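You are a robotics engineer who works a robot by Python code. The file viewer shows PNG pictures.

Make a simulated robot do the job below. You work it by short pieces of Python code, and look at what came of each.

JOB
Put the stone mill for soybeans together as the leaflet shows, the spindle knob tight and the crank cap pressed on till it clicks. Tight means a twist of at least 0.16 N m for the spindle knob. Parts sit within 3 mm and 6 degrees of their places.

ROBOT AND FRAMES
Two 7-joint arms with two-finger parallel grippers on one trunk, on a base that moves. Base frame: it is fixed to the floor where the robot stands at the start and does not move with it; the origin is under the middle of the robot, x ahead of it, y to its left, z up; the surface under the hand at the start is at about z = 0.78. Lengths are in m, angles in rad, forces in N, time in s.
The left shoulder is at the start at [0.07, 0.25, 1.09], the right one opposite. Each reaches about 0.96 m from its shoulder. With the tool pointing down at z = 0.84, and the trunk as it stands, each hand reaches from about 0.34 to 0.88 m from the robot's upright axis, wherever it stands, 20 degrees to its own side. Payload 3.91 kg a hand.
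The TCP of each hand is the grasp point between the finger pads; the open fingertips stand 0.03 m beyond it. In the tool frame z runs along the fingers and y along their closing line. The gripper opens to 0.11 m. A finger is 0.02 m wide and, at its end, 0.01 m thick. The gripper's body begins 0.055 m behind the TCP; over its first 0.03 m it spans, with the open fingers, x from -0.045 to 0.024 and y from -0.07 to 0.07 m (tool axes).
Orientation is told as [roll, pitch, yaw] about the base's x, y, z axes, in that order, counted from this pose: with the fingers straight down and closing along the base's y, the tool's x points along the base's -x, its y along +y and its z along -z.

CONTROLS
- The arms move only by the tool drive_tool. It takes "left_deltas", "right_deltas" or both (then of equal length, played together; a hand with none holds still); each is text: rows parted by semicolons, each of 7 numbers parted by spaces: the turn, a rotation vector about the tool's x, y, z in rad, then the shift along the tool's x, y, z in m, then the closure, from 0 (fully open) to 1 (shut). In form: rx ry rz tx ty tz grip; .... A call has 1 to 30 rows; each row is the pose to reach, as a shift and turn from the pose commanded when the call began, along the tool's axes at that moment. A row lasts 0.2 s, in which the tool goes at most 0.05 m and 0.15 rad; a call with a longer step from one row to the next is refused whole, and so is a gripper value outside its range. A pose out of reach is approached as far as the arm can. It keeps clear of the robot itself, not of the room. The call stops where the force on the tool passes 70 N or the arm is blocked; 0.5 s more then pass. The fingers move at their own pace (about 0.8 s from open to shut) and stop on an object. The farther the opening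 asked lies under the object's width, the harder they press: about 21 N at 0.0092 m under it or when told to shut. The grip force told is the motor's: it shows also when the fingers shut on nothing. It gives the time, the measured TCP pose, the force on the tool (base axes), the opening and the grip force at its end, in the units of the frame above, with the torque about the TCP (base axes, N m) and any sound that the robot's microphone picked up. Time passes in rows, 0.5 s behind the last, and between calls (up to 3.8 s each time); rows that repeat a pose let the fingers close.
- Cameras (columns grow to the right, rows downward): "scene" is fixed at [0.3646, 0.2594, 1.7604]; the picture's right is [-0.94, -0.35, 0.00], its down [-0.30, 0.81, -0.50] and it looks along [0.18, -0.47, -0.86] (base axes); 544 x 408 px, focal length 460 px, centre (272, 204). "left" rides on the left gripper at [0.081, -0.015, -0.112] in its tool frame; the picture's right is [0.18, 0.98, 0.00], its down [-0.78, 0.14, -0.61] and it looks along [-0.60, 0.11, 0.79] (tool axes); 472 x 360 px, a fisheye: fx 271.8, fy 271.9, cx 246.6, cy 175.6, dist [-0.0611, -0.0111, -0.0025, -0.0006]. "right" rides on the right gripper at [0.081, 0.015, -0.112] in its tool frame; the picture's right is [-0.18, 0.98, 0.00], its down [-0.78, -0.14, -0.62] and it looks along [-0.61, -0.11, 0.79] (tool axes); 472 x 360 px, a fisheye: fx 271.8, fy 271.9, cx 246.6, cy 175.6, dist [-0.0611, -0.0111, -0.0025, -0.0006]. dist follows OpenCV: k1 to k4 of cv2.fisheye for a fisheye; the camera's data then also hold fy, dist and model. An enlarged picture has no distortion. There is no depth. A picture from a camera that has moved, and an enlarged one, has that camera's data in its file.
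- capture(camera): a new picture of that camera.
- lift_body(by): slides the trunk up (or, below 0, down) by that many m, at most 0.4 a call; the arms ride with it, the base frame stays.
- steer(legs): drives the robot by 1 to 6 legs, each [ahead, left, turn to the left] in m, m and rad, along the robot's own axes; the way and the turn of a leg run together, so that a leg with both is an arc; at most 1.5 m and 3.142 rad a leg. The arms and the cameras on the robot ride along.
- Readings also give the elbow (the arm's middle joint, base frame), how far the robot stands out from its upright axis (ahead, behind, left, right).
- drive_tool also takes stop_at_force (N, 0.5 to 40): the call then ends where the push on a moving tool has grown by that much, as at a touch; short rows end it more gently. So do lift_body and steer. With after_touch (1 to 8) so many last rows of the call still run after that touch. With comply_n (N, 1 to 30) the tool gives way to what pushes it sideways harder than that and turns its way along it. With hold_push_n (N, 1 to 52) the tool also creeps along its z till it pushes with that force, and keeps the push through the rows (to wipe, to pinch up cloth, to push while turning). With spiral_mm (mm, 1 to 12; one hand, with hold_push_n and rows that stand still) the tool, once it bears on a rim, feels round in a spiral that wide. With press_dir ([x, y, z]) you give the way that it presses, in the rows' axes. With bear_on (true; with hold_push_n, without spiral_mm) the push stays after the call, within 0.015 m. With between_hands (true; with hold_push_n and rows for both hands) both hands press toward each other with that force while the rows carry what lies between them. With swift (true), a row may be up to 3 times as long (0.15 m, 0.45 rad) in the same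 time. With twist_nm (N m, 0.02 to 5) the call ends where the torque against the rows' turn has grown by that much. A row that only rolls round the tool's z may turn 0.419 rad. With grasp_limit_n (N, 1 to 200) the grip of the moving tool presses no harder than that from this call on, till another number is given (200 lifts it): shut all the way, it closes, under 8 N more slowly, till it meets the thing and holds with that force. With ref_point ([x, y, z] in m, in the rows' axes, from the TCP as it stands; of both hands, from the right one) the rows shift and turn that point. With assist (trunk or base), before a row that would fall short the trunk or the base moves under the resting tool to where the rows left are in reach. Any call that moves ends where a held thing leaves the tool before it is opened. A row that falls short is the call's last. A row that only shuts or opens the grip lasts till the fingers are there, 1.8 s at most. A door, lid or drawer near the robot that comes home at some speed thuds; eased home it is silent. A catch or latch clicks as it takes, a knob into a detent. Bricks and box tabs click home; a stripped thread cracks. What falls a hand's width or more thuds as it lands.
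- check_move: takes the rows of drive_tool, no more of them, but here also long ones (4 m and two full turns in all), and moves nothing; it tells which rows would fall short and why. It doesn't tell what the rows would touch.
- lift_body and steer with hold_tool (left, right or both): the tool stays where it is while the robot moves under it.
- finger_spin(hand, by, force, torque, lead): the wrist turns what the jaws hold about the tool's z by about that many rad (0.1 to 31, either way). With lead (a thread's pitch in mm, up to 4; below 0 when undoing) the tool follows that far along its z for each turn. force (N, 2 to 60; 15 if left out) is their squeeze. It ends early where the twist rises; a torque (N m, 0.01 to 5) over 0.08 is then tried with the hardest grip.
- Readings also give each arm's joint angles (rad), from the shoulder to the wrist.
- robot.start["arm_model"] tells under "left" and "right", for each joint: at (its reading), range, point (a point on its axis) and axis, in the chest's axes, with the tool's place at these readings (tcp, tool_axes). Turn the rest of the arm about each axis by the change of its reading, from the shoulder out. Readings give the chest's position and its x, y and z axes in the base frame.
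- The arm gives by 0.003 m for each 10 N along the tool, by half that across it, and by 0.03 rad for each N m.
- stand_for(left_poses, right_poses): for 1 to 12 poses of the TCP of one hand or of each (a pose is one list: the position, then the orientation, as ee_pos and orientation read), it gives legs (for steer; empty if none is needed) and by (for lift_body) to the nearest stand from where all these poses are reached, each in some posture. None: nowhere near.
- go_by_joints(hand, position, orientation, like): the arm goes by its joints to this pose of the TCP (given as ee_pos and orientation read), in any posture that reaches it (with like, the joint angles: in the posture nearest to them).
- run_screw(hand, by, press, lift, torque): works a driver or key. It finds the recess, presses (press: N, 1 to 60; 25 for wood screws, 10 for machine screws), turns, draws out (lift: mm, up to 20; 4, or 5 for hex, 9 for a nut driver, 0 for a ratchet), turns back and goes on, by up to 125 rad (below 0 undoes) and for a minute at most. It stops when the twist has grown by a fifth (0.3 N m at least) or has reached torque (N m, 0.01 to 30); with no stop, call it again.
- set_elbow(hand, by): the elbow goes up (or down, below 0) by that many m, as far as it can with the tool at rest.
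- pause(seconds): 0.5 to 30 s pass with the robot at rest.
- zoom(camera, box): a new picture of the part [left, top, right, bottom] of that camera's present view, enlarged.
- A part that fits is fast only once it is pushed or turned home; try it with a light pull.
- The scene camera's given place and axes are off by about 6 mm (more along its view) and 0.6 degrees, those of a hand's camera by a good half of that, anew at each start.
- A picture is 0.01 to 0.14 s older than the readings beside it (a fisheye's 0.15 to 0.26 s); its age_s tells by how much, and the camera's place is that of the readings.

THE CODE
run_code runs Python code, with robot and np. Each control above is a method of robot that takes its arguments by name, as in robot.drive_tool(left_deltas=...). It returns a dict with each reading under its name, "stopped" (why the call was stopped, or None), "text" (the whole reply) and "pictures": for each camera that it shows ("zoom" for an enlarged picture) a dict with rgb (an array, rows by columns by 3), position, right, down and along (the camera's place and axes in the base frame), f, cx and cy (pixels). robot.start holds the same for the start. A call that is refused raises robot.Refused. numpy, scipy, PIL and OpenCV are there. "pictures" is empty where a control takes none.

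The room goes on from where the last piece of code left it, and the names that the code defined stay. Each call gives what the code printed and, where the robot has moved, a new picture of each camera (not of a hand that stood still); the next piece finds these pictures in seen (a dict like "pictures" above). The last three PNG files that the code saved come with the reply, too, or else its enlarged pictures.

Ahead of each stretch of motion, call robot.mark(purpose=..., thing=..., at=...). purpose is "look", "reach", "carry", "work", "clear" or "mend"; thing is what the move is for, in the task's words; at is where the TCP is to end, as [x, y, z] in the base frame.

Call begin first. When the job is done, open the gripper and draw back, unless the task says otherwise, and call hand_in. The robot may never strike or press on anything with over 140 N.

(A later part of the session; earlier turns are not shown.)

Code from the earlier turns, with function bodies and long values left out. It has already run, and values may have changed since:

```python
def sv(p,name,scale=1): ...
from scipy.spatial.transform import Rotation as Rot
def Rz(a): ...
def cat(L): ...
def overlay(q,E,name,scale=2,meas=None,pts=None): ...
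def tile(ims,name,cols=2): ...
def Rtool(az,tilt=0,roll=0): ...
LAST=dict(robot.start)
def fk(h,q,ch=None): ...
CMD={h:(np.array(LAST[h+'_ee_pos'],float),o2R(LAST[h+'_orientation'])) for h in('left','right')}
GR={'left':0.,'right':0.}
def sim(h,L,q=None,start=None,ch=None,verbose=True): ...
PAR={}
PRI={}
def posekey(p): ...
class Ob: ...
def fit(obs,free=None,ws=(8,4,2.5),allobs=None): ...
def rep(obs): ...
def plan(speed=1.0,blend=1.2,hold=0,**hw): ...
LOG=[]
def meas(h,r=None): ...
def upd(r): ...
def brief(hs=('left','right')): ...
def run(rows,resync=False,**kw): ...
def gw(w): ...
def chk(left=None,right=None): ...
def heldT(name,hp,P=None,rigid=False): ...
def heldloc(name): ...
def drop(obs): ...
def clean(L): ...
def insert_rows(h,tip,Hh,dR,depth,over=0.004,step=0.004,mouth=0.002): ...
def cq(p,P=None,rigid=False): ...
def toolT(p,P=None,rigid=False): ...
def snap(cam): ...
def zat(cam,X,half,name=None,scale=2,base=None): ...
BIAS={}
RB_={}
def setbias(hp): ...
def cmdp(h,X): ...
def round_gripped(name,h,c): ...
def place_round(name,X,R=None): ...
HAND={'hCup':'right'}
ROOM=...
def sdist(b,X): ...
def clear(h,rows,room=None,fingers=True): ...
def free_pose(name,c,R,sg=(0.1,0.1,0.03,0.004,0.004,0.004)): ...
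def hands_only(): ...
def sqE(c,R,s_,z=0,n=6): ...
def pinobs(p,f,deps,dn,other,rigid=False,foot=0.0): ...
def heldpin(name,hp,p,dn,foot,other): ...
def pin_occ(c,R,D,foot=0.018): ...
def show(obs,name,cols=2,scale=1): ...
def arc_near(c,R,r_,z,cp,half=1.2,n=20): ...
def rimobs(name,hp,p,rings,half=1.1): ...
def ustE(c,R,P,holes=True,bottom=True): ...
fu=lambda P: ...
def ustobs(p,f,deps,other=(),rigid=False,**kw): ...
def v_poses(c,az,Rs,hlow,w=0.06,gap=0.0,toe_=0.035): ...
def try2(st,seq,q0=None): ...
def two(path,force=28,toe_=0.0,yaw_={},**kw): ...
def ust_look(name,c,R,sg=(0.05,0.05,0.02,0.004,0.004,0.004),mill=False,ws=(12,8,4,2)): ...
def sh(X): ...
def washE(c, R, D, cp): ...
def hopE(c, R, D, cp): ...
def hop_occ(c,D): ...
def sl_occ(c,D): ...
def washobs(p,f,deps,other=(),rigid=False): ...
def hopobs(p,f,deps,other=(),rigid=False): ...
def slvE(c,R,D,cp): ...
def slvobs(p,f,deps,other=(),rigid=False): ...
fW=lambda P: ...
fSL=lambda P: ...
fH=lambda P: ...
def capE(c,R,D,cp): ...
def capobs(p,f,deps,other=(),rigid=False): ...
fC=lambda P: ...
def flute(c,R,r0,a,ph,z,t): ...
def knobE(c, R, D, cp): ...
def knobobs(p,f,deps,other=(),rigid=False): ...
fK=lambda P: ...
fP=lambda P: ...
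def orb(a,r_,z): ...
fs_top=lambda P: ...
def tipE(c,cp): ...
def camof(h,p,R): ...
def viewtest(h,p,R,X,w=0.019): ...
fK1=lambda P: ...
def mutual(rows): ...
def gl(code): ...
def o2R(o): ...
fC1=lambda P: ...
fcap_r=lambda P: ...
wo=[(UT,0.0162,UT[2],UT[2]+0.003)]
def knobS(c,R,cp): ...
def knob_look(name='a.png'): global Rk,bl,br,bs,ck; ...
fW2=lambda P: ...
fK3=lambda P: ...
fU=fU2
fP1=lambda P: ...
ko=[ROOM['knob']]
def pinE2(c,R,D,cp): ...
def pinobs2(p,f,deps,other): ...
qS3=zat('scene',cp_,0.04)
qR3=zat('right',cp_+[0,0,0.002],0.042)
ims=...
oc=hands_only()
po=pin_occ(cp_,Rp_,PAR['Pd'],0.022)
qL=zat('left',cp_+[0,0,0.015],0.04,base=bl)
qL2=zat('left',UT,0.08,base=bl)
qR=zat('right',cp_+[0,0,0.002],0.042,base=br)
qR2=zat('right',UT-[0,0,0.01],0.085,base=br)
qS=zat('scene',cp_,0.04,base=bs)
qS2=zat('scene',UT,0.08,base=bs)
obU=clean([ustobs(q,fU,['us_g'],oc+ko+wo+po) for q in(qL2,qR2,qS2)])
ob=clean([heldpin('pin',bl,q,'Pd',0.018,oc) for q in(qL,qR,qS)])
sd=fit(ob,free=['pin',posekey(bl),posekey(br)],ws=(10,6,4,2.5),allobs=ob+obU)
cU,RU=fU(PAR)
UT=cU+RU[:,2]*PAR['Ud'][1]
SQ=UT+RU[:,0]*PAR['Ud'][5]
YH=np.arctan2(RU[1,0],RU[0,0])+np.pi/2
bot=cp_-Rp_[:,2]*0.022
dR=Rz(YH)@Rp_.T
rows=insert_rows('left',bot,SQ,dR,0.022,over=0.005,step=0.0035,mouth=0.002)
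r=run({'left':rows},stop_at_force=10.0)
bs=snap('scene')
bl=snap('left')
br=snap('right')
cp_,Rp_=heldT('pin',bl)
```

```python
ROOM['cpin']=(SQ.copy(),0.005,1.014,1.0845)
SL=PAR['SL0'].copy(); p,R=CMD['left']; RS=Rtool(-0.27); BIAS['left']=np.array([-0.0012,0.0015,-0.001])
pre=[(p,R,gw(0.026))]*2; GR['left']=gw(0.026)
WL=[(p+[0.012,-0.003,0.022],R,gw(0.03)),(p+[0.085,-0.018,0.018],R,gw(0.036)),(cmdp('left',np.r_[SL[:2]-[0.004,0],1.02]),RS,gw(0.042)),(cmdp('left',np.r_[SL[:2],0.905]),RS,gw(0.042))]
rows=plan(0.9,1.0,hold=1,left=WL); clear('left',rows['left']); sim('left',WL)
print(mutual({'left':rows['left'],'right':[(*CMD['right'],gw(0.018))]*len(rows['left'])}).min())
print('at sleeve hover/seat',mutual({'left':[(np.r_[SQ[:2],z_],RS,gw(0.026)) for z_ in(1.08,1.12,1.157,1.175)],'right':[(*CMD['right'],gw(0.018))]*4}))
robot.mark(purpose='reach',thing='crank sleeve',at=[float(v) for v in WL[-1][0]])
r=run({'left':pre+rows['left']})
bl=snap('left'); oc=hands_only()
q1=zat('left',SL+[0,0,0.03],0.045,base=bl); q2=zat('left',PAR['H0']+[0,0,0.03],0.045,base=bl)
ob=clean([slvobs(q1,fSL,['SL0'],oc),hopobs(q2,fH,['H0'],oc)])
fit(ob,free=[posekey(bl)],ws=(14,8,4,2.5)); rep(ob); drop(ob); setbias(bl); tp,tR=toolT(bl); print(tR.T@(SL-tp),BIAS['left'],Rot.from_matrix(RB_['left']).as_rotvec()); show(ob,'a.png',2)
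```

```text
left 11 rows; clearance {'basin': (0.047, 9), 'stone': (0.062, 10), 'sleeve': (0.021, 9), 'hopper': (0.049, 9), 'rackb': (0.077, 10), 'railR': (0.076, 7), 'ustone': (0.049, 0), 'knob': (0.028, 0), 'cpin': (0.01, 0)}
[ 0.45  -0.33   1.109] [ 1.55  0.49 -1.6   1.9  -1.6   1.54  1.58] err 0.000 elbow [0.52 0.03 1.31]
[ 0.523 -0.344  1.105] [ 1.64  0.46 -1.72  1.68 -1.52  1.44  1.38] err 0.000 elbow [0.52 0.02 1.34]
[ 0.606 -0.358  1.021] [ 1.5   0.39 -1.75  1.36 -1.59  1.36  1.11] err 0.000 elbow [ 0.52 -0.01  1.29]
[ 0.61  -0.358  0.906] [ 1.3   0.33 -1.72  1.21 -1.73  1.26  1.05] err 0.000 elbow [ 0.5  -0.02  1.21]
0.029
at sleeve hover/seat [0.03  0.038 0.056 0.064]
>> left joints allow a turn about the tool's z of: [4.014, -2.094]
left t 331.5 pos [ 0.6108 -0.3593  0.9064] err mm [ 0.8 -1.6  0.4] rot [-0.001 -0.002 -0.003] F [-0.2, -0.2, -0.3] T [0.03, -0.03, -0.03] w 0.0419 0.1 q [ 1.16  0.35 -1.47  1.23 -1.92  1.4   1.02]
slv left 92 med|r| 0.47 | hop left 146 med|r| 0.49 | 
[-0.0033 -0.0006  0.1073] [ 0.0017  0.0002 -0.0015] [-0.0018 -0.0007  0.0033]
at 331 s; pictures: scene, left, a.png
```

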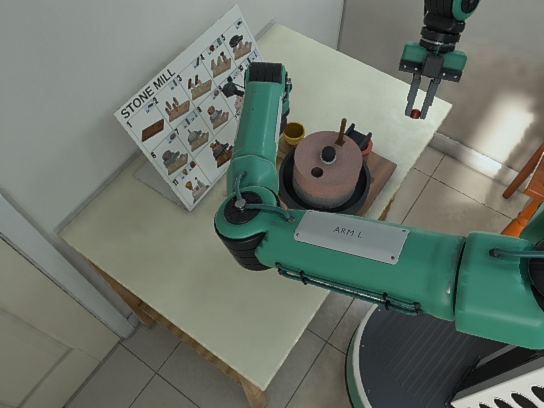

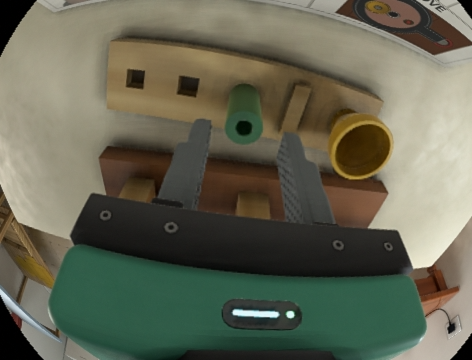

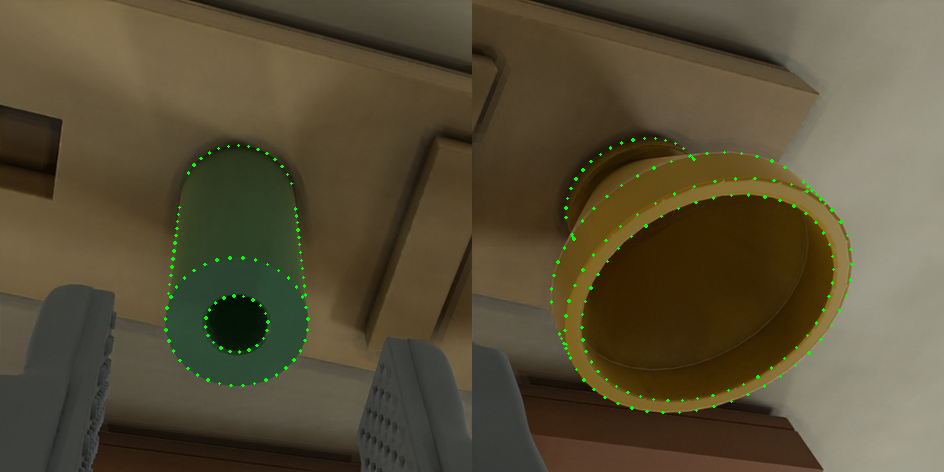

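```python
bs=snap('scene'); br=snap('right')
qPS=zat('scene',SQ+[0,0,0.035],0.04,base=bs); qPR=zat('right',SQ+[0,0,0.035],0.045,base=br); qUR=zat('right',UT-[0,0,0.01],0.085,base=br); qUS=zat('scene',UT,0.08,base=bs); brP=br; ocP=hands_only()
BIAS['left']=0.5*(BIAS['left']+tp-meas('left')[0])
pg=cmdp('left',np.r_[SL[:2],0.8605]); Rg=RB_['left'].T@RS
rows=plan(0.5,0.4,left=[(pg+[0,0,0.025],Rg,gw(0.04)),(pg,Rg,gw(0.034))])['left']; clear('left',rows)
rows=rows+[(pg,Rg,gw(0.034)),(pg,Rg,1.0)]
robot.mark(purpose='reach',thing='crank sleeve',at=[float(v) for v in pg])
r=run({'left':rows})
# seated pin, from the pictures taken before this move
fpin=free_pose('pin_s',SQ,Rz(YH),(0.015,0.015,0.02,0.0005,0.0005,0.001)); po=pin_occ(SQ,Rz(YH),PAR['Pd'],0.001)
obU=clean([ustobs(q,fU,['us_g'],ocP+ko+wo+po) for q in(qUR,qUS)]); fit(obU,free=[posekey(brP),'us_g'],ws=(8,4,2.5))
ob=clean([pinobs(q,fpin,['pin_s'],'Pd',ocP+ko) for q in(qPS,qPR)]); sd=fit(ob,free=['pin_s'],ws=(10,6,3)); rep(ob+obU); drop(ob+obU)
cps,Rps=fpin(PAR); PT=cps+Rps[:,2]*PAR['Pd'][2]; print(PAR['us_g'],cps,Rps[:,2],PT,sd['pin_s']); show(ob,'a.png',2)
```

```text
left 3 rows; clearance {'leaflet': (0.072, 2), 'table': (0.05, 2), 'basin': (0.03, 2), 'stone': (0.06, 1), 'sleeve': (0.005, 2), 'hopper': (0.039, 2), 'rackb': (0.032, 2), 'railL': (0.066, 2), 'railR': (0.048, 2), 'board': (0.071, 2), 'ustone': (0.061, 1)}
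>> left joints allow a turn about the tool's z of: [4.014, -2.094]
left t 332.9 pos [ 0.6094 -0.3592  0.8603] err mm [ 1.9 -2.  -1.9] rot [ 0.     0.003 -0.003] F [-0.6, 0.3, -0.7] T [0.02, 0.0, -0.04] w 0.0242 20.9 q [ 1.11  0.31 -1.49  1.14 -1.95  1.33  0.99]
Pd scene 60 med|r| 0.19 | Pd right 53 med|r| 0.95 | ust right 77 med|r| 0.13 | ust scene 104 med|r| 0.11 | 
[-0.0003  0.0007 -0.0025 -0.0002 -0.0001  0.    ] [ 0.4383 -0.3253  1.0149] [ 0.0002 -0.0001  1.    ] [ 0.4383 -0.3253  1.0842] [0.0018 0.0014 0.0109 0.     0.0001 0.0001]
at 333 s; pictures: scene, left, a.png
```

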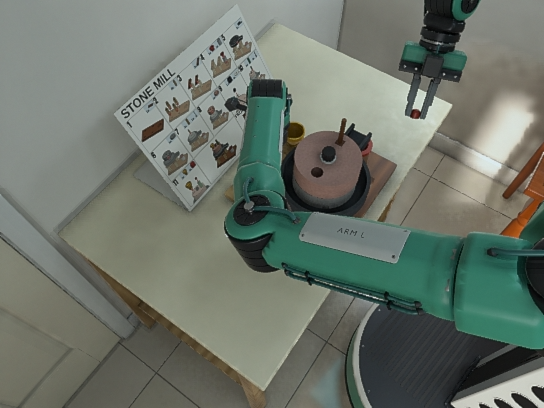

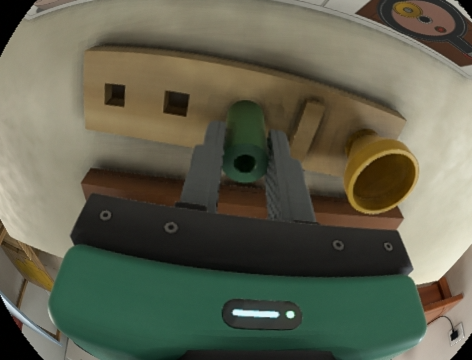

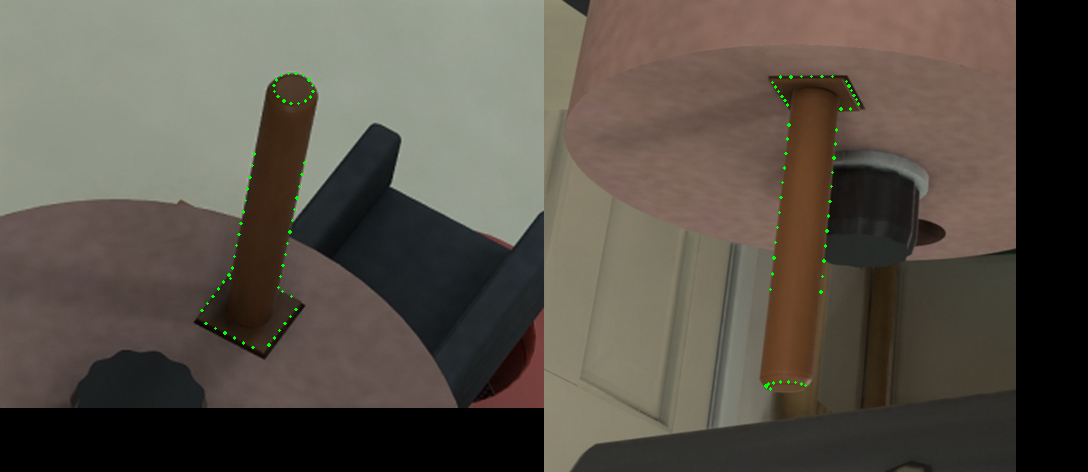

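```python
bl=snap('left'); oc=hands_only()
q1=zat('left',SL+[0,0,0.035],0.04,base=bl); q2=zat('left',PAR['H0']+[0,0,0.03],0.045,base=bl)
ob=clean([hopobs(q2,fH,['H0'],oc)]); fit(ob,free=[posekey(bl)],ws=(14,8,4,2.5)); drop(ob)
round_gripped('slv','left',SL); HAND['slv']='left'; PRI['slv']=(np.zeros(6),np.array([0.005,0.015,0.0001,0.001,0.0005,0.001]))
ob=clean([slvobs(q1,lambda P:heldT('slv',bl,P,True),['slv'],oc,rigid=True)]); fit(ob,free=['slv'],ws=(12,6,3)); rep(ob); drop(ob); print(PAR['slv'],heldloc('slv')[0]); obS0=ob
ROOM.pop('sleeve',None)
p1,R1=place_round('slv',PT+[0,0,0.008],RS); p1=p1-np.array([-0.0008,0.0015,-0.0005]); pa,Ra=CMD['left']
WL=[(pa+[0,0,0.075],Ra),(pa+[-0.012,0.002,0.25],Ra),(np.r_[0.5*pa[:2]+0.5*p1[:2],p1[2]+0.022],R1),(p1+[0.012,-0.002,0.018],R1),(p1,R1)]
rows=plan(0.85,1.0,hold=1,left=WL); clear('left',rows['left']); sim('left',WL)
cl,_=heldloc('slv'); foot=np.array([p+R@cl for p,R,g in rows['left']]); print(foot[-6:])
mm=mutual({'left':rows['left'],'right':[(*CMD['right'],gw(0.018))]*len(rows['left'])}).min(); print(mm)
robot.mark(purpose='carry',thing='crank sleeve',at=[float(v) for v in p1])
r=run(rows)
```

```text
in hand [-0.0009 -0.      0.0625]
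slv left 74 med|r| 0.45 | 
[-0.0003 -0.0007  0.      0.0005 -0.0001 -0.0002] [-0.0004 -0.0001  0.0623]
left 14 rows; clearance {'leaflet': (0.077, 0), 'table': (0.061, 0), 'basin': (0.031, 0), 'stone': (0.06, 0), 'hopper': (0.059, 0), 'rackb': (0.043, 0), 'railL': (0.068, 0), 'railR': (0.054, 0), 'board': (0.076, 0), 'ustone': (0.061, 2), 'cpin': (0.038, 13)}
[ 0.607 -0.357  0.937] [ 1.28  0.36 -1.61  1.27 -1.79  1.36  1.06] err 0.000 elbow [ 0.5  -0.01  1.21]
[ 0.595 -0.355  1.112] [ 1.63  0.42 -1.71  1.44 -1.5   1.47  1.15] err 0.000 elbow [0.52 0.01 1.34]
[ 0.524 -0.342  1.177] [ 1.8   0.46 -1.75  1.68 -1.38  1.48  1.33] err 0.000 elbow [0.51 0.03 1.4 ]
[ 0.452 -0.329  1.173] [ 1.82  0.48 -1.75  1.89 -1.38  1.44  1.52] err 0.000 elbow [0.51 0.03 1.41]
[ 0.44  -0.327  1.155] [ 1.81  0.48 -1.77  1.93 -1.41  1.42  1.56] err 0.000 elbow [0.51 0.03 1.4 ]
[[ 0.5429 -0.3454  1.0969]
 [ 0.5103 -0.3395  1.1132]
 [ 0.4716 -0.3325  1.1118]
 [ 0.4457 -0.3279  1.1003]
 [ 0.4391 -0.3268  1.0927]
 [ 0.4391 -0.3268  1.0927]]
0.053
>> left joints allow a turn about the tool's z of: [4.538, -1.396]
left t 336.1 pos [ 0.4401 -0.3271  1.1555] err mm [ 0.5 -0.   0.4] rot [ 0.002  0.004 -0.007] F [-0.8, 0.1, -1.0] T [-0.01, -0.02, 0.03] w 0.0242 21.0 q [ 1.47  0.48 -1.37  1.94 -1.6   1.74  1.57]
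at 336 s; pictures: scene, left, 849_zoom.png, 850_zoom.png
```

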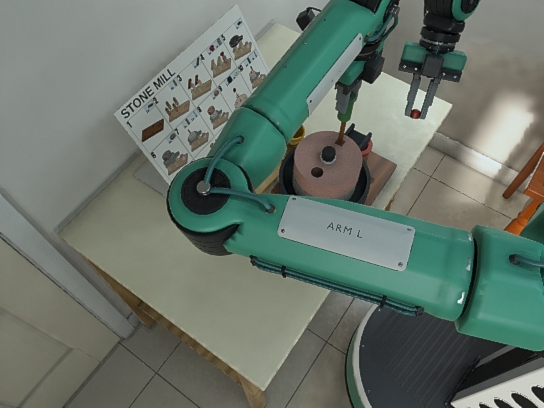

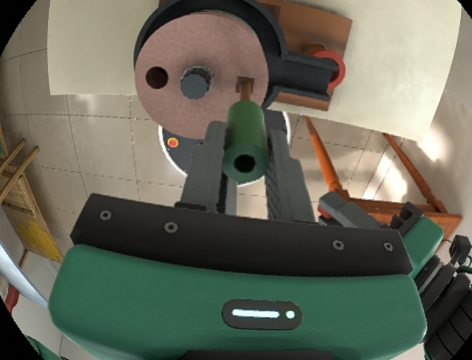

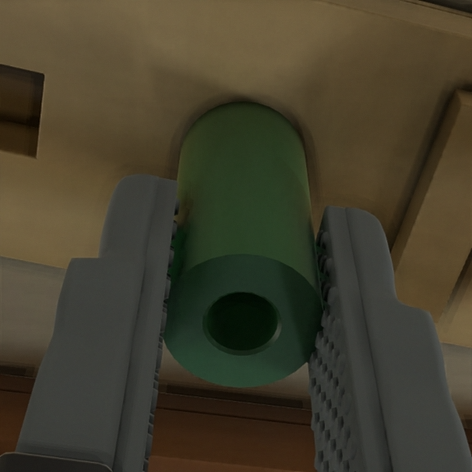

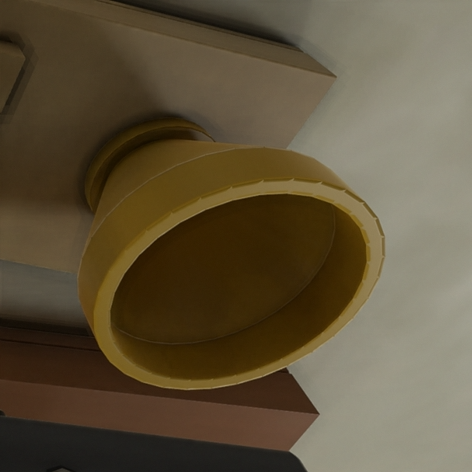

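```python
bs=snap('scene'); bl=snap('left'); br=snap('right'); oc=hands_only()
cs_,Rs_=heldT('slv',bl); so_=sl_occ(cs_,PAR['SLd'])
qL=zat('left',cs_+[0,0,0.025],0.04,base=bl); qL2=zat('left',UT,0.08,base=bl); qR=zat('right',PT-[0,0,0.005],0.035,base=br); qR2=zat('right',UT-[0,0,0.01],0.085,base=br); qS=zat('scene',cs_,0.04,base=bs); qS2=zat('scene',UT,0.08,base=bs)
obU=clean([ustobs(q,fU,['us_g'],oc+ko+wo+po+so_) for q in(qL2,qR2,qS2)])
fit(obU,free=[posekey(bl),posekey(br),'us_g'],ws=(12,6,3)); rep(obU); print(PAR[posekey(bl)],heldT('slv',bl)[0])
ob=clean([slvobs(qL,lambda P:heldT('slv',bl,P,True),['slv'],oc,rigid=True)]+[slvobs(q,lambda P:heldT('slv',bl,P),['slv',posekey(bl)],oc) for q in(qR,qS)]+[pinobs(q,fpin,['pin_s'],'Pd',oc+ko+so_) for q in(qR,qS)])
sd=fit(ob,free=['slv','pin_s',posekey(bl),posekey(br)],ws=(10,6,4,2.5),allobs=ob+obU); rep(ob+obU); drop(ob+obU)
cs_,Rs_=heldT('slv',bl); cps,Rps=fpin(PAR); PT=cps+Rps[:,2]*PAR['Pd'][2]; print(PAR['slv'],cs_,Rs_[:,2],'pin',PT,Rps[:,2])
show(ob,'a.png',3)
```

```text
ust left 87 med|r| 0.20 | ust right 80 med|r| 0.13 | ust scene 104 med|r| 0.13 | 
[ 0.0009 -0.0008  0.0001 -0.0006 -0.0014 -0.0008] [ 0.4407 -0.3254  1.0916]
slv left 76 med|r| 0.55 | slv scene 35 med|r| 0.15 | Pd right 25 med|r| 0.21 | Pd scene 21 med|r| 0.11 | ust left 87 med|r| 0.23 | ust right 80 med|r| 0.13 | ust scene 104 med|r| 0.13 | 
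[-0.001  -0.0008  0.      0.0002 -0.      0.0003] [ 0.4402 -0.3254  1.0912] [ 0.001  -0.0003  1.    ] pin [ 0.4384 -0.3256  1.0845] [ 0.0019 -0.0052  1.    ]
at 336 s; pictures: a.png
```

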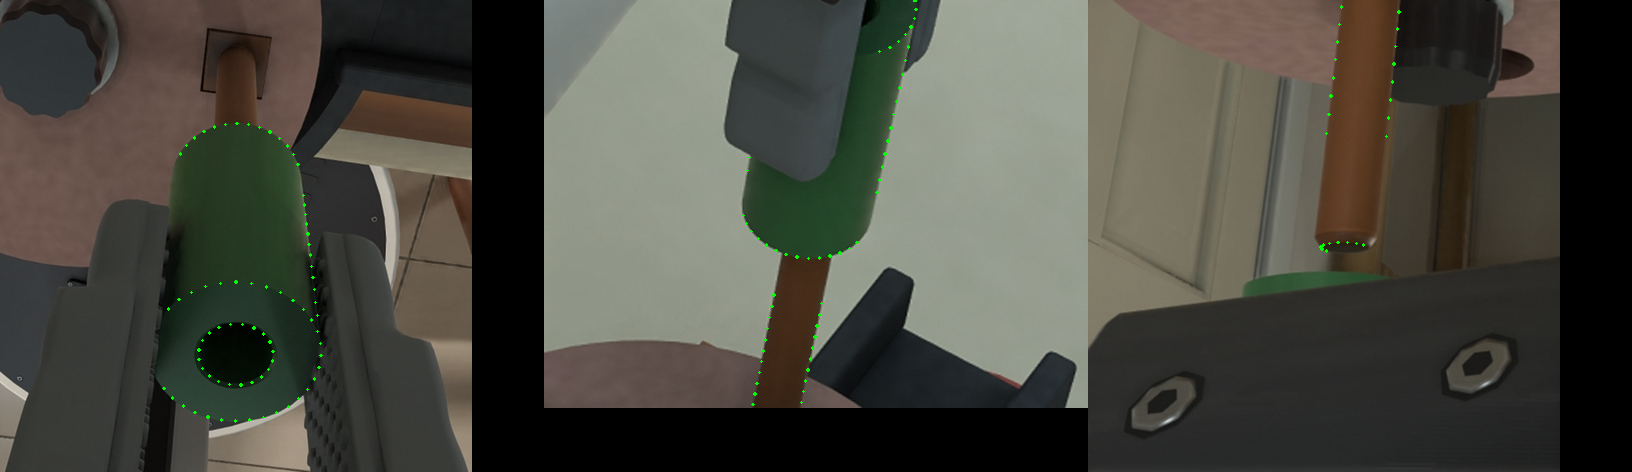

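```python
dR=Rot.from_rotvec(np.cross(Rs_[:,2],[0,0,1.])).as_matrix()
rows=insert_rows('left',cs_,PT+[0,0.0002,0],dR,0.0697,over=0.004,step=0.005,mouth=0.002)
robot.mark(purpose='carry',thing='crank sleeve',at=[float(v) for v in rows[-1][0]+[0,0,0.004]])
r=run({'left':rows},stop_at_force=6.0)
bs=snap('scene'); bl=snap('left'); br=snap('right'); cs_,Rs_=heldT('slv',bl); print(cs_-SQ)
tile([zat('left',SQ+[0,0,0.035],0.04,base=bl),zat('right',SQ+[0,0,0.035],0.045,base=br),zat('scene',SQ+[0,0,0.03],0.04,base=bs)],'a.png',3)
```

```text
>> left joints allow a turn about the tool's z of: [4.538, -1.571] / stopped in row 17 (left hand): the force on the tool changed by as much as was asked; the commanded pose now lies on the row's line, as far along as the tool got
left t 340.2 pos [ 0.4402 -0.3267  1.0789] err mm [2.5 0.3 4.2] rot [ 0.002  0.005 -0.007] F [-0.6, -0.6, 0.6] T [-0.01, -0.01, 0.0] w 0.0242 20.8 q [ 1.36  0.49 -1.45  1.94 -1.74  1.65  1.56]
STOPPED stopped in row 17 (left hand): the force on the tool changed by as much as was asked; the commanded pose now lies on the row's line, as far along as the tool got
[ 0.0013 -0.0005  0.0016]
at 340 s; pictures: scene, left, a.png
```

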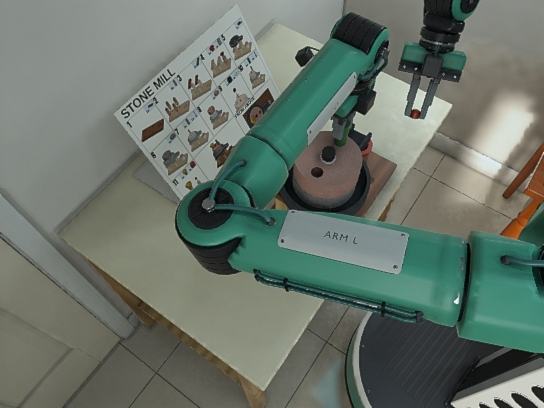

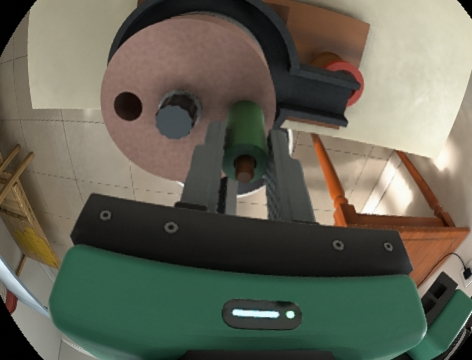

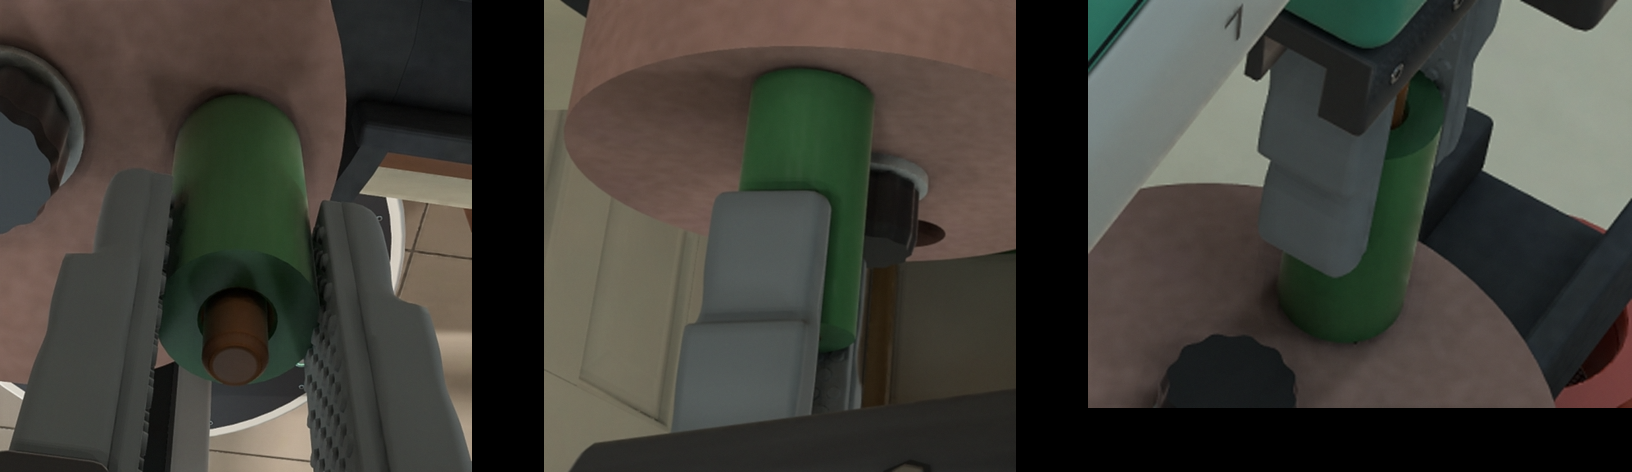

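```python
ROOM['cslv']=(SQ.copy(),0.013,1.014,1.073)
H0=PAR['H0'].copy(); p,R=CMD['left']; RH=Rtool(-0.3); BIAS['left']=np.array([0.0003,0.0015,-0.0012])
pre=[(p,R,gw(0.044))]*2; GR['left']=gw(0.044)
WL=[(p+[0.022,-0.006,0.02],R,gw(0.046)),(p+[0.085,-0.04,0.02],R,gw(0.056)),(cmdp('left',np.r_[H0[:2]+[-0.002,0.012],1.02]),RH,gw(0.072)),(cmdp('left',np.r_[H0[:2],0.96]),RH,gw(0.076)),(cmdp('left',np.r_[H0[:2],0.9]),RH,gw(0.076))]
rows=plan(0.9,0.9,hold=1,left=WL); clear('left',rows['left']); sim('left',WL)
mm=mutual({'left':rows['left'],'right':[(*CMD['right'],gw(0.018))]*len(rows['left'])}); print(mm)
# forearm clearance to the crank while at the hopper
qh=sim('left',WL+[(cmdp('left',np.r_[H0[:2],0.8615]),RH)],verbose=False); Pj=fk('left',qh)[2]; print(np.round(Pj,3))
robot.mark(purpose='reach',thing='hopper',at=[float(v) for v in WL[-1][0]])
chk(left=WL+[(cmdp('left',np.r_[H0[:2],0.8615]),RH)])
```

```text
left 11 rows; clearance {'basin': (0.061, 10), 'hopper': (0.026, 10), 'rackb': (0.072, 9), 'railR': (0.072, 8), 'ustone': (0.04, 0), 'knob': (0.017, 0), 'cpin': (0.018, 0), 'cslv': (0.01, 0)}
[ 0.462 -0.333  1.099] [ 1.55  0.48 -1.62  1.86 -1.6   1.52  1.51] err 0.000 elbow [0.52 0.03 1.31]
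[ 0.525 -0.367  1.099] [ 1.63  0.4  -1.72  1.62 -1.52  1.44  1.33] err 0.000 elbow [0.52 0.   1.34]
[ 0.574 -0.441  1.021] [ 1.5   0.19 -1.75  1.22 -1.57  1.37  1.14] err 0.000 elbow [ 0.51 -0.08  1.29]
[ 0.576 -0.453  0.961] [ 1.39  0.13 -1.74  1.1  -1.65  1.32  1.1 ] err 0.000 elbow [ 0.5  -0.1   1.24]
[ 0.576 -0.453  0.901] [ 1.29  0.1  -1.72  1.01 -1.72  1.27  1.06] err 0.000 elbow [ 0.48 -0.11  1.2 ]
[0.03  0.046 0.08  0.101 0.115 0.129 0.133 0.134 0.134 0.135 0.135]
[[ 0.092 -0.049  1.317]
 [ 0.122  0.021  1.317]
 [ 0.228 -0.016  1.276]
 [ 0.47  -0.121  1.178]
 [ 0.517 -0.223  1.136]
 [ 0.576 -0.453  1.053]
 [ 0.576 -0.453  0.998]]
left 6 rows: every row is in reach
at 340 s; pictures: scene
```

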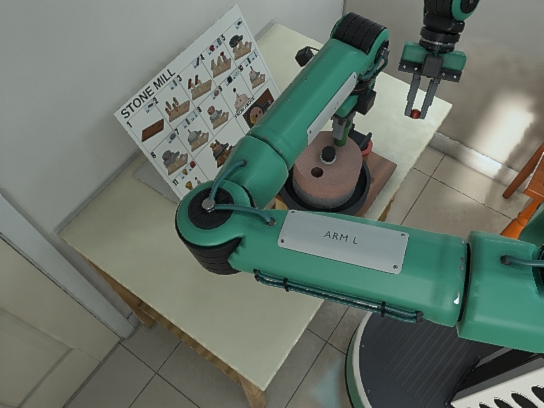

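```python
def armclear(h,q,keys=('ustone','cslv','cpin','knob','basin','leaflet')):
    Pj=fk(h,q)[2]; X=np.vstack([Pj[3]+(Pj[5]-Pj[3])*t for t in np.linspace(0,1,40)])
    return {k:round(float(sdist(ROOM[k],X).min()),3) for k in keys},np.round(Pj[3],3),np.round(Pj[5],3)
qs=np.array([1.11,0.31,-1.49,1.14,-1.95,1.33,0.99]); print('sleeve grasp',armclear('left',qs))
for z_ in(0.9,0.8615):
    qh=sim('left',[(np.r_[H0[:2],z_],RH)],q=qs,start=fk('left',qs)[:2],verbose=False); print(z_,np.round(qh,2),armclear('left',qh))
print([ (l['time'],l['left_ee_pos'],l['left_elbow']) for l in LOG[-14:] if 'left_elbow' in l])
sv(zat('scene',fk('left',LAST['left_joint angles'])[2][4],0.2),'a.png',2)
```

```text
sleeve grasp ({'ustone': 0.085, 'cslv': 0.134, 'cpin': 0.142, 'knob': 0.117, 'basin': 0.129, 'leaflet': 0.212}, array([ 0.481, -0.022,  1.146]), array([ 0.608, -0.357,  1.052]))
0.9 [ 1.24  0.11 -1.63  1.01 -1.8   1.32  1.05] ({'ustone': 0.116, 'cslv': 0.103, 'cpin': 0.104, 'knob': 0.12, 'basin': 0.173, 'leaflet': 0.237}, array([ 0.478, -0.107,  1.187]), array([ 0.577, -0.451,  1.09 ]))
0.8615 [ 1.18  0.08 -1.62  0.93 -1.84  1.28  1.01] ({'ustone': 0.085, 'cslv': 0.084, 'cpin': 0.089, 'knob': 0.091, 'basin': 0.139, 'leaflet': 0.217}, array([ 0.466, -0.116,  1.163]), array([ 0.577, -0.451,  1.052]))
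[(219.6, [0.4498, -0.2855, 1.0728], [0.5079, 0.088, 1.2574]), (221.9, [0.4487, -0.2809, 1.0594], [0.5077, 0.0875, 1.2482]), (258.5, [0.4507, -0.2805, 1.0575], [0.5024, 0.0852, 1.2294]), (311.0, [0.4509, -0.2817, 1.0554], [0.4998, 0.087, 1.2202]), (313.7, [0.4511, -0.2817, 1.0556], [0.5018, 0.0853, 1.2197]), (319.9, [0.6249, -0.3102, 0.9254], [0.4804, 0.0349, 1.1468]), (321.9, [0.6244, -0.3103, 0.8758], [0.4703, 0.0262, 1.1292]), (324.9, [0.4377, -0.3263, 1.1162], [0.5136, 0.0335, 1.2449]), (325.4, [0.4376, -0.3265, 1.1163], [0.5107, 0.0334, 1.2449]), (328.3, [0.438, -0.3265, 1.0871], [0.5086, 0.0376, 1.2302]), (331.5, [0.6108, -0.3593, 0.9064], [0.489, -0.0107, 1.1692]), (332.9, [0.6094, -0.3592, 0.8603], [0.4804, -0.0236, 1.1473]), (336.1, [0.4401, -0.3271, 1.1555], [0.5195, 0.0323, 1.2813]), (340.2, [0.4402, -0.3267, 1.0789], [0.5133, 0.0368, 1.245])]
at 340 s; pictures: a.png
```

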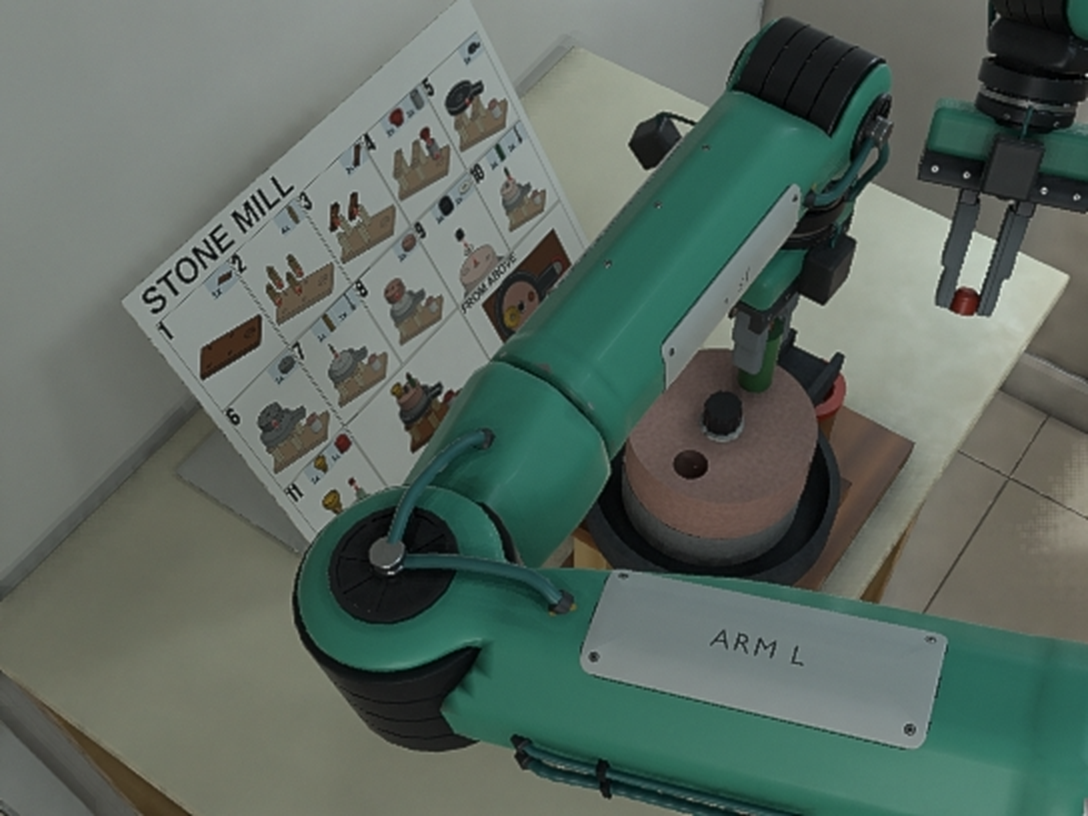

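```python
robot.mark(purpose='reach',thing='hopper',at=[float(v) for v in WL[-1][0]])
r=run({'left':pre+rows['left']})
print(armclear('left',LAST['left_joint angles']))
bl=snap('left'); br=snap('right'); oc=hands_only()
q2=zat('left',H0+[0,0,0.03],0.055,base=bl)
ob=clean([hopobs(q2,fH,['H0'],oc)])
fit(ob,free=[posekey(bl)],ws=(14,8,4,2.5)); rep(ob); drop(ob); setbias(bl); tp,tR=toolT(bl); print(tR.T@(H0-tp),BIAS['left'],tp-meas('left')[0],Rot.from_matrix(RB_['left']).as_rotvec()); show(ob,'a.png',2); sv(br,'b.png',2)
```

```text
>> left joints allow a turn about the tool's z of: [4.014, -2.269]
left t 343.7 pos [ 0.5766 -0.4534  0.9018] err mm [ 0.3 -0.8  0.6] rot [ 0.001 -0.008  0.003] F [-0.1, 0.8, -0.6] T [0.0, 0.02, -0.01] w 0.0758 0.1 q [ 1.21  0.12 -1.55  1.04 -1.88  1.37  1.06]
({'ustone': 0.116, 'cslv': 0.101, 'cpin': 0.102, 'knob': 0.117, 'basin': 0.175, 'leaflet': 0.243}, array([ 0.476, -0.103,  1.176]), array([ 0.574, -0.451,  1.097]))
hop left 128 med|r| 0.25 | 
[-0.0014 -0.0016  0.1043] [ 0.0003 -0.0005  0.0001] [ 0.      0.0003 -0.0005] [ 0.0014 -0.0081  0.0093]
at 344 s; pictures: scene, left, a.png, b.png
```

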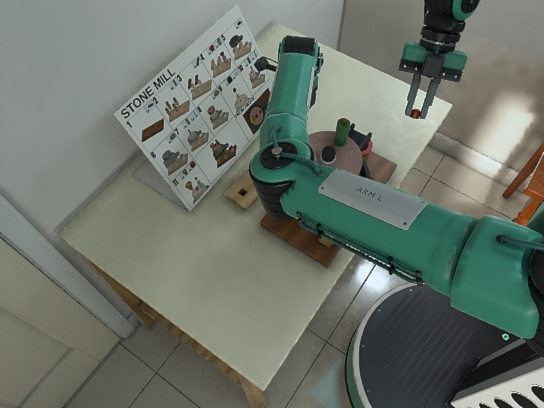

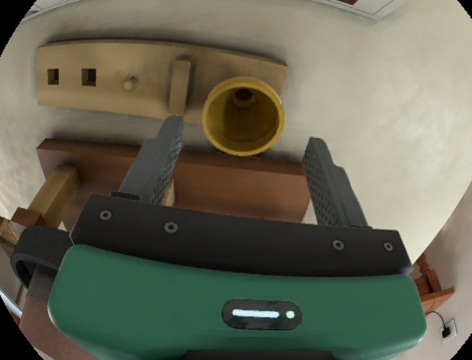

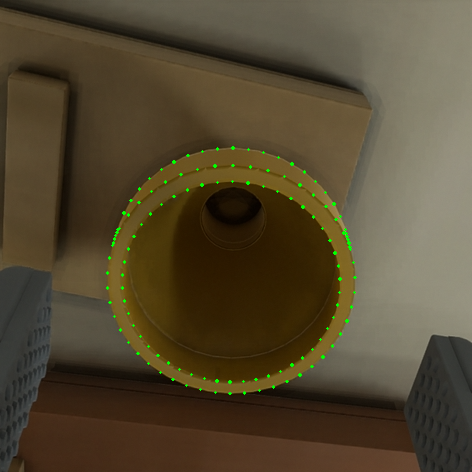

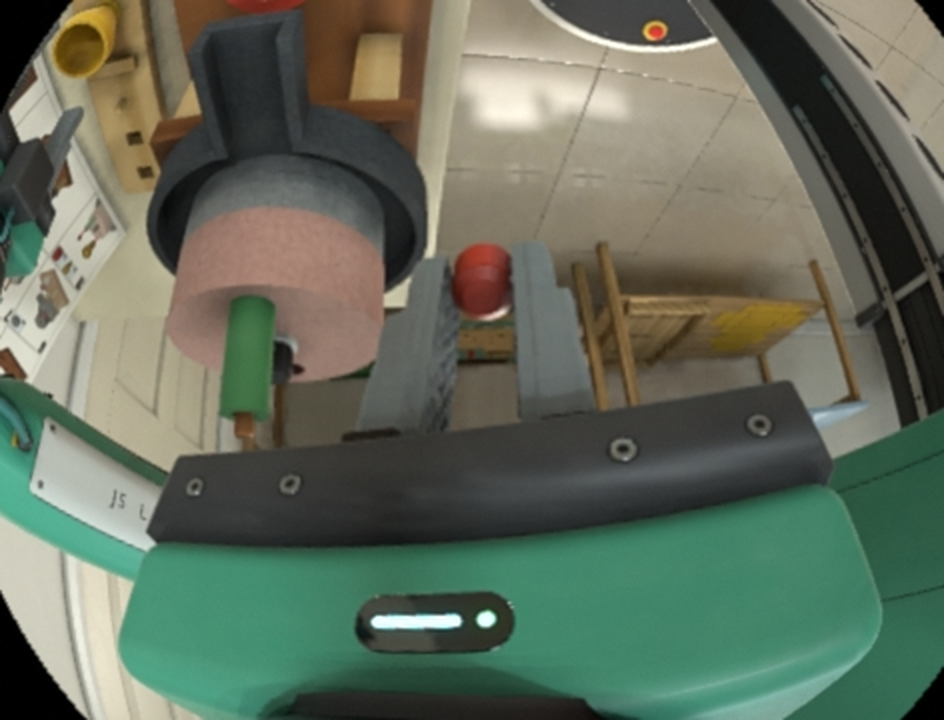

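```python
pg=cmdp('left',np.r_[H0[:2],0.8615]); Rg=Rot.from_rotvec([-0.0014,0.0081,0]).as_matrix()@RH
rows=plan(0.5,0.4,left=[(pg+[0,0,0.02],Rg,gw(0.074)),(pg,Rg,gw(0.066))])['left']; clear('left',rows)
rows=rows+[(pg,Rg,gw(0.066)),(pg,Rg,1.0)]
robot.mark(purpose='reach',thing='hopper',at=[float(v) for v in pg])
r=run({'left':rows},grasp_limit_n=14); print(armclear('left',LAST['left_joint angles']))
bl=snap('left'); oc=hands_only()
q2=zat('left',H0+[0,0,0.035],0.045,base=bl)
round_gripped('hop','left',H0); HAND['hop']='left'; PRI['hop']=(np.zeros(6),np.array([0.005,0.015,0.0001,0.0015,0.0005,0.0015]))
ob=clean([hopobs(q2,lambda P:heldT('hop',bl,P,True),['hop'],oc,rigid=True)]); fit(ob,free=['hop'],ws=(16,10,6,3)); rep(ob); drop(ob); print(PAR['hop'],heldloc('hop')[0]); show(ob,'a.png',1,scale=2)
```

```text
left 3 rows; clearance {'leaflet': (0.078, 2), 'table': (0.051, 2), 'basin': (0.06, 2), 'hopper': (0.005, 2), 'rackb': (0.033, 2), 'railR': (0.055, 2), 'board': (0.063, 2)}
>> left joints allow a turn about the tool's z of: [4.014, -2.094]
left t 345.9 pos [ 0.5773 -0.451   0.8618] err mm [ 1.  -0.5  0.4] rot [-0.    -0.007  0.005] F [1.0, -0.9, 0.5] T [-0.03, -0.03, 0.01] w 0.0574 12.5 q [ 1.16  0.09 -1.57  0.96 -1.89  1.31  1.01]
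({'ustone': 0.084, 'cslv': 0.084, 'cpin': 0.089, 'knob': 0.09, 'basin': 0.14, 'leaflet': 0.221}, array([ 0.466, -0.11 ,  1.157]), array([ 0.576, -0.449,  1.056]))
in hand [0.0002 0.     0.0638]
hop left 128 med|r| 0.28 | 
[ 0.0014 -0.0013  0.     -0.0009 -0.0002  0.0002] [-0.0008 -0.0002  0.064 ]
at 346 s; pictures: scene, left, a.png
```

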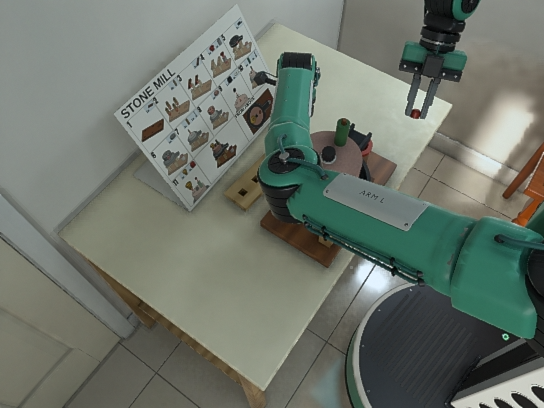

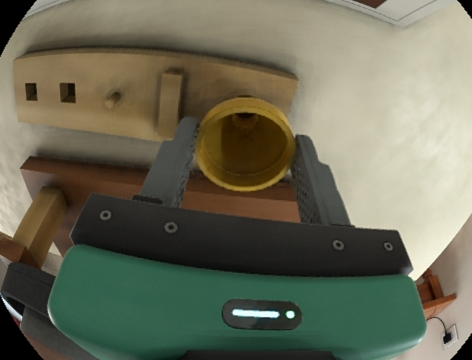

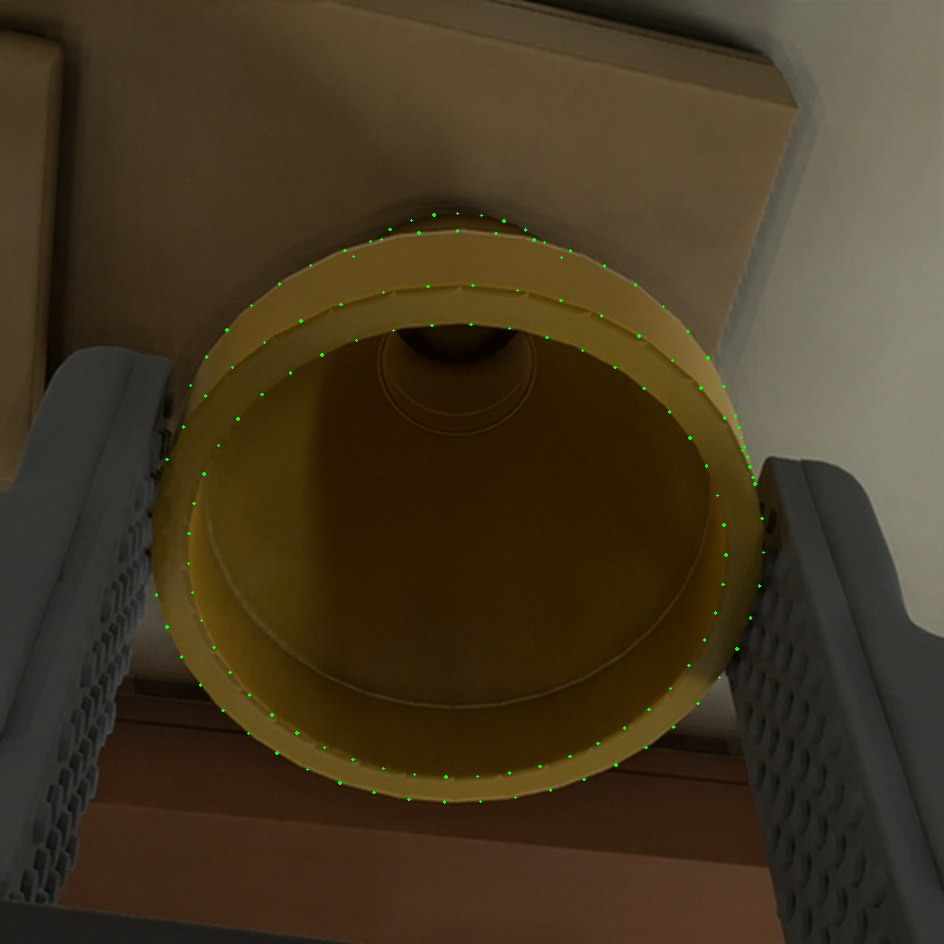

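```python
ROOM.pop('hopper',None); cU,RU=fU(PAR); UT=cU+RU[:,2]*PAR['Ud'][1]; FH=UT-RU[:,0]*PAR['Ud'][3]
p1,R1=place_round('hop',FH+[0,0,0.026],Rtool(-0.25)); p1=p1-np.array([-0.0003,0.0015,-0.0007]); pa,Ra=CMD['left']
WL=[(pa+[0,0,0.07],Ra),(np.array([0.582,-0.415,1.05]),Ra),(np.array([0.56,-0.31,p1[2]+0.022]),R1),(p1+[0.03,-0.006,0.02],R1),(p1,R1)]
rows=plan(0.85,0.9,hold=1,left=WL); clear('left',rows['left']); sim('left',WL)
cl,_=heldloc('hop')
for dz,rad in((0.018,0.012),(0,0.0165),(-0.037,0.029),(-0.048,0.029)):
    X=np.vstack([p+R@(cl+[0,0,dz])+rad*np.c_[np.cos(np.arange(12)*np.pi/6),np.sin(np.arange(12)*np.pi/6),np.zeros(12)] for p,R,g in rows['left']])
    print(dz,{k:round(float(sdist(ROOM[k],X).min()),3) for k in['basin','spout','ustone','knob','cslv','cpin']})
mm=mutual({'left':rows['left'],'right':[(*CMD['right'],gw(0.018))]*len(rows['left'])}).min(); print(mm); print(np.round([r_[0] for r_ in rows['left']],3))
```

```text
left 15 rows; clearance {'table': (0.061, 0), 'basin': (0.06, 0), 'rackb': (0.043, 0), 'railR': (0.06, 0), 'board': (0.068, 0), 'ustone': (0.06, 13), 'knob': (0.041, 13), 'cpin': (0.068, 13), 'cslv': (0.064, 14)}
[ 0.576 -0.451  0.931] [ 1.29  0.13 -1.63  1.07 -1.76  1.35  1.07] err 0.000 elbow [ 0.49 -0.1   1.21]
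[ 0.582 -0.415  1.05 ] [ 1.51  0.27 -1.68  1.3  -1.58  1.43  1.14] err 0.000 elbow [ 0.51 -0.05  1.29]
[ 0.56  -0.31   1.127] [ 1.68  0.55 -1.72  1.67 -1.48  1.47  1.26] err 0.000 elbow [0.52 0.06 1.35]
[ 0.49  -0.246  1.125] [ 1.71  0.71 -1.75  1.99 -1.51  1.45  1.42] err 0.000 elbow [0.51 0.12 1.36]
[ 0.46  -0.24   1.105] [ 1.69  0.72 -1.77  2.08 -1.55  1.42  1.5 ] err 0.000 elbow [0.51 0.12 1.35]
0.018 {'basin': 0.071, 'spout': 0.12, 'ustone': 0.009, 'knob': 0.015, 'cslv': 0.063, 'cpin': 0.071}
0 {'basin': 0.081, 'spout': 0.12, 'ustone': 0.027, 'knob': 0.012, 'cslv': 0.059, 'cpin': 0.067}
-0.037 {'basin': 0.077, 'spout': 0.109, 'ustone': 0.064, 'knob': 0.042, 'cslv': 0.047, 'cpin': 0.055}
-0.048 {'basin': 0.078, 'spout': 0.11, 'ustone': 0.075, 'knob': 0.053, 'cslv': 0.05, 'cpin': 0.055}
0.117
[[ 0.576 -0.451  0.871]
 [ 0.576 -0.451  0.9  ]
 [ 0.577 -0.448  0.938]
 [ 0.578 -0.438  0.974]
 [ 0.58  -0.427  1.011]
 [ 0.581 -0.414  1.046]
 [ 0.576 -0.387  1.07 ]
 [ 0.57  -0.357  1.093]
 [ 0.564 -0.327  1.115]
 [ 0.548 -0.299  1.127]
 [ 0.52  -0.273  1.126]
 [ 0.491 -0.25   1.123]
 [ 0.468 -0.242  1.111]
 [ 0.46  -0.24   1.105]
 [ 0.46  -0.24   1.105]]
at 346 s; pictures: none, as the robot has not moved
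```

```python
robot.mark(purpose='carry',thing='hopper',at=[float(v) for v in p1])
r=run(rows)
bs=snap('scene'); bl=snap('left'); br=snap('right'); oc=hands_only()
ch_,Rh_=heldT('hop',bl); ho=hop_occ(ch_,PAR['Hd'])+[(ch_,0.0165,ch_[2]-0.018,ch_[2]+0.005)]; cr=[ROOM['cslv'],ROOM['cpin']]
qL=zat('left',ch_+[0,0,0.035],0.045,base=bl); qL2=zat('left',UT,0.08,base=bl); qR=zat('right',ch_,0.045,base=br); qR2=zat('right',UT-[0,0,0.01],0.085,base=br); qS=zat('scene',ch_,0.045,base=bs); qS2=zat('scene',UT,0.08,base=bs)
tile([qL,qR,qS,qL2,qR2,qS2],'a.png',3)
```

```text
>> left joints allow a turn about the tool's z of: [4.363, -1.571]
left t 349.6 pos [ 0.4571 -0.2406  1.1051] err mm [-2.9 -0.6 -0.1] rot [-0.005 -0.002  0.   ] F [-0.1, 0.7, 0.5] T [0.0, 0.02, 0.04] w 0.0574 13.0 q [ 1.37  0.72 -1.39  2.09 -1.69  1.68  1.5 ]
at 350 s; pictures: scene, left, a.png
```

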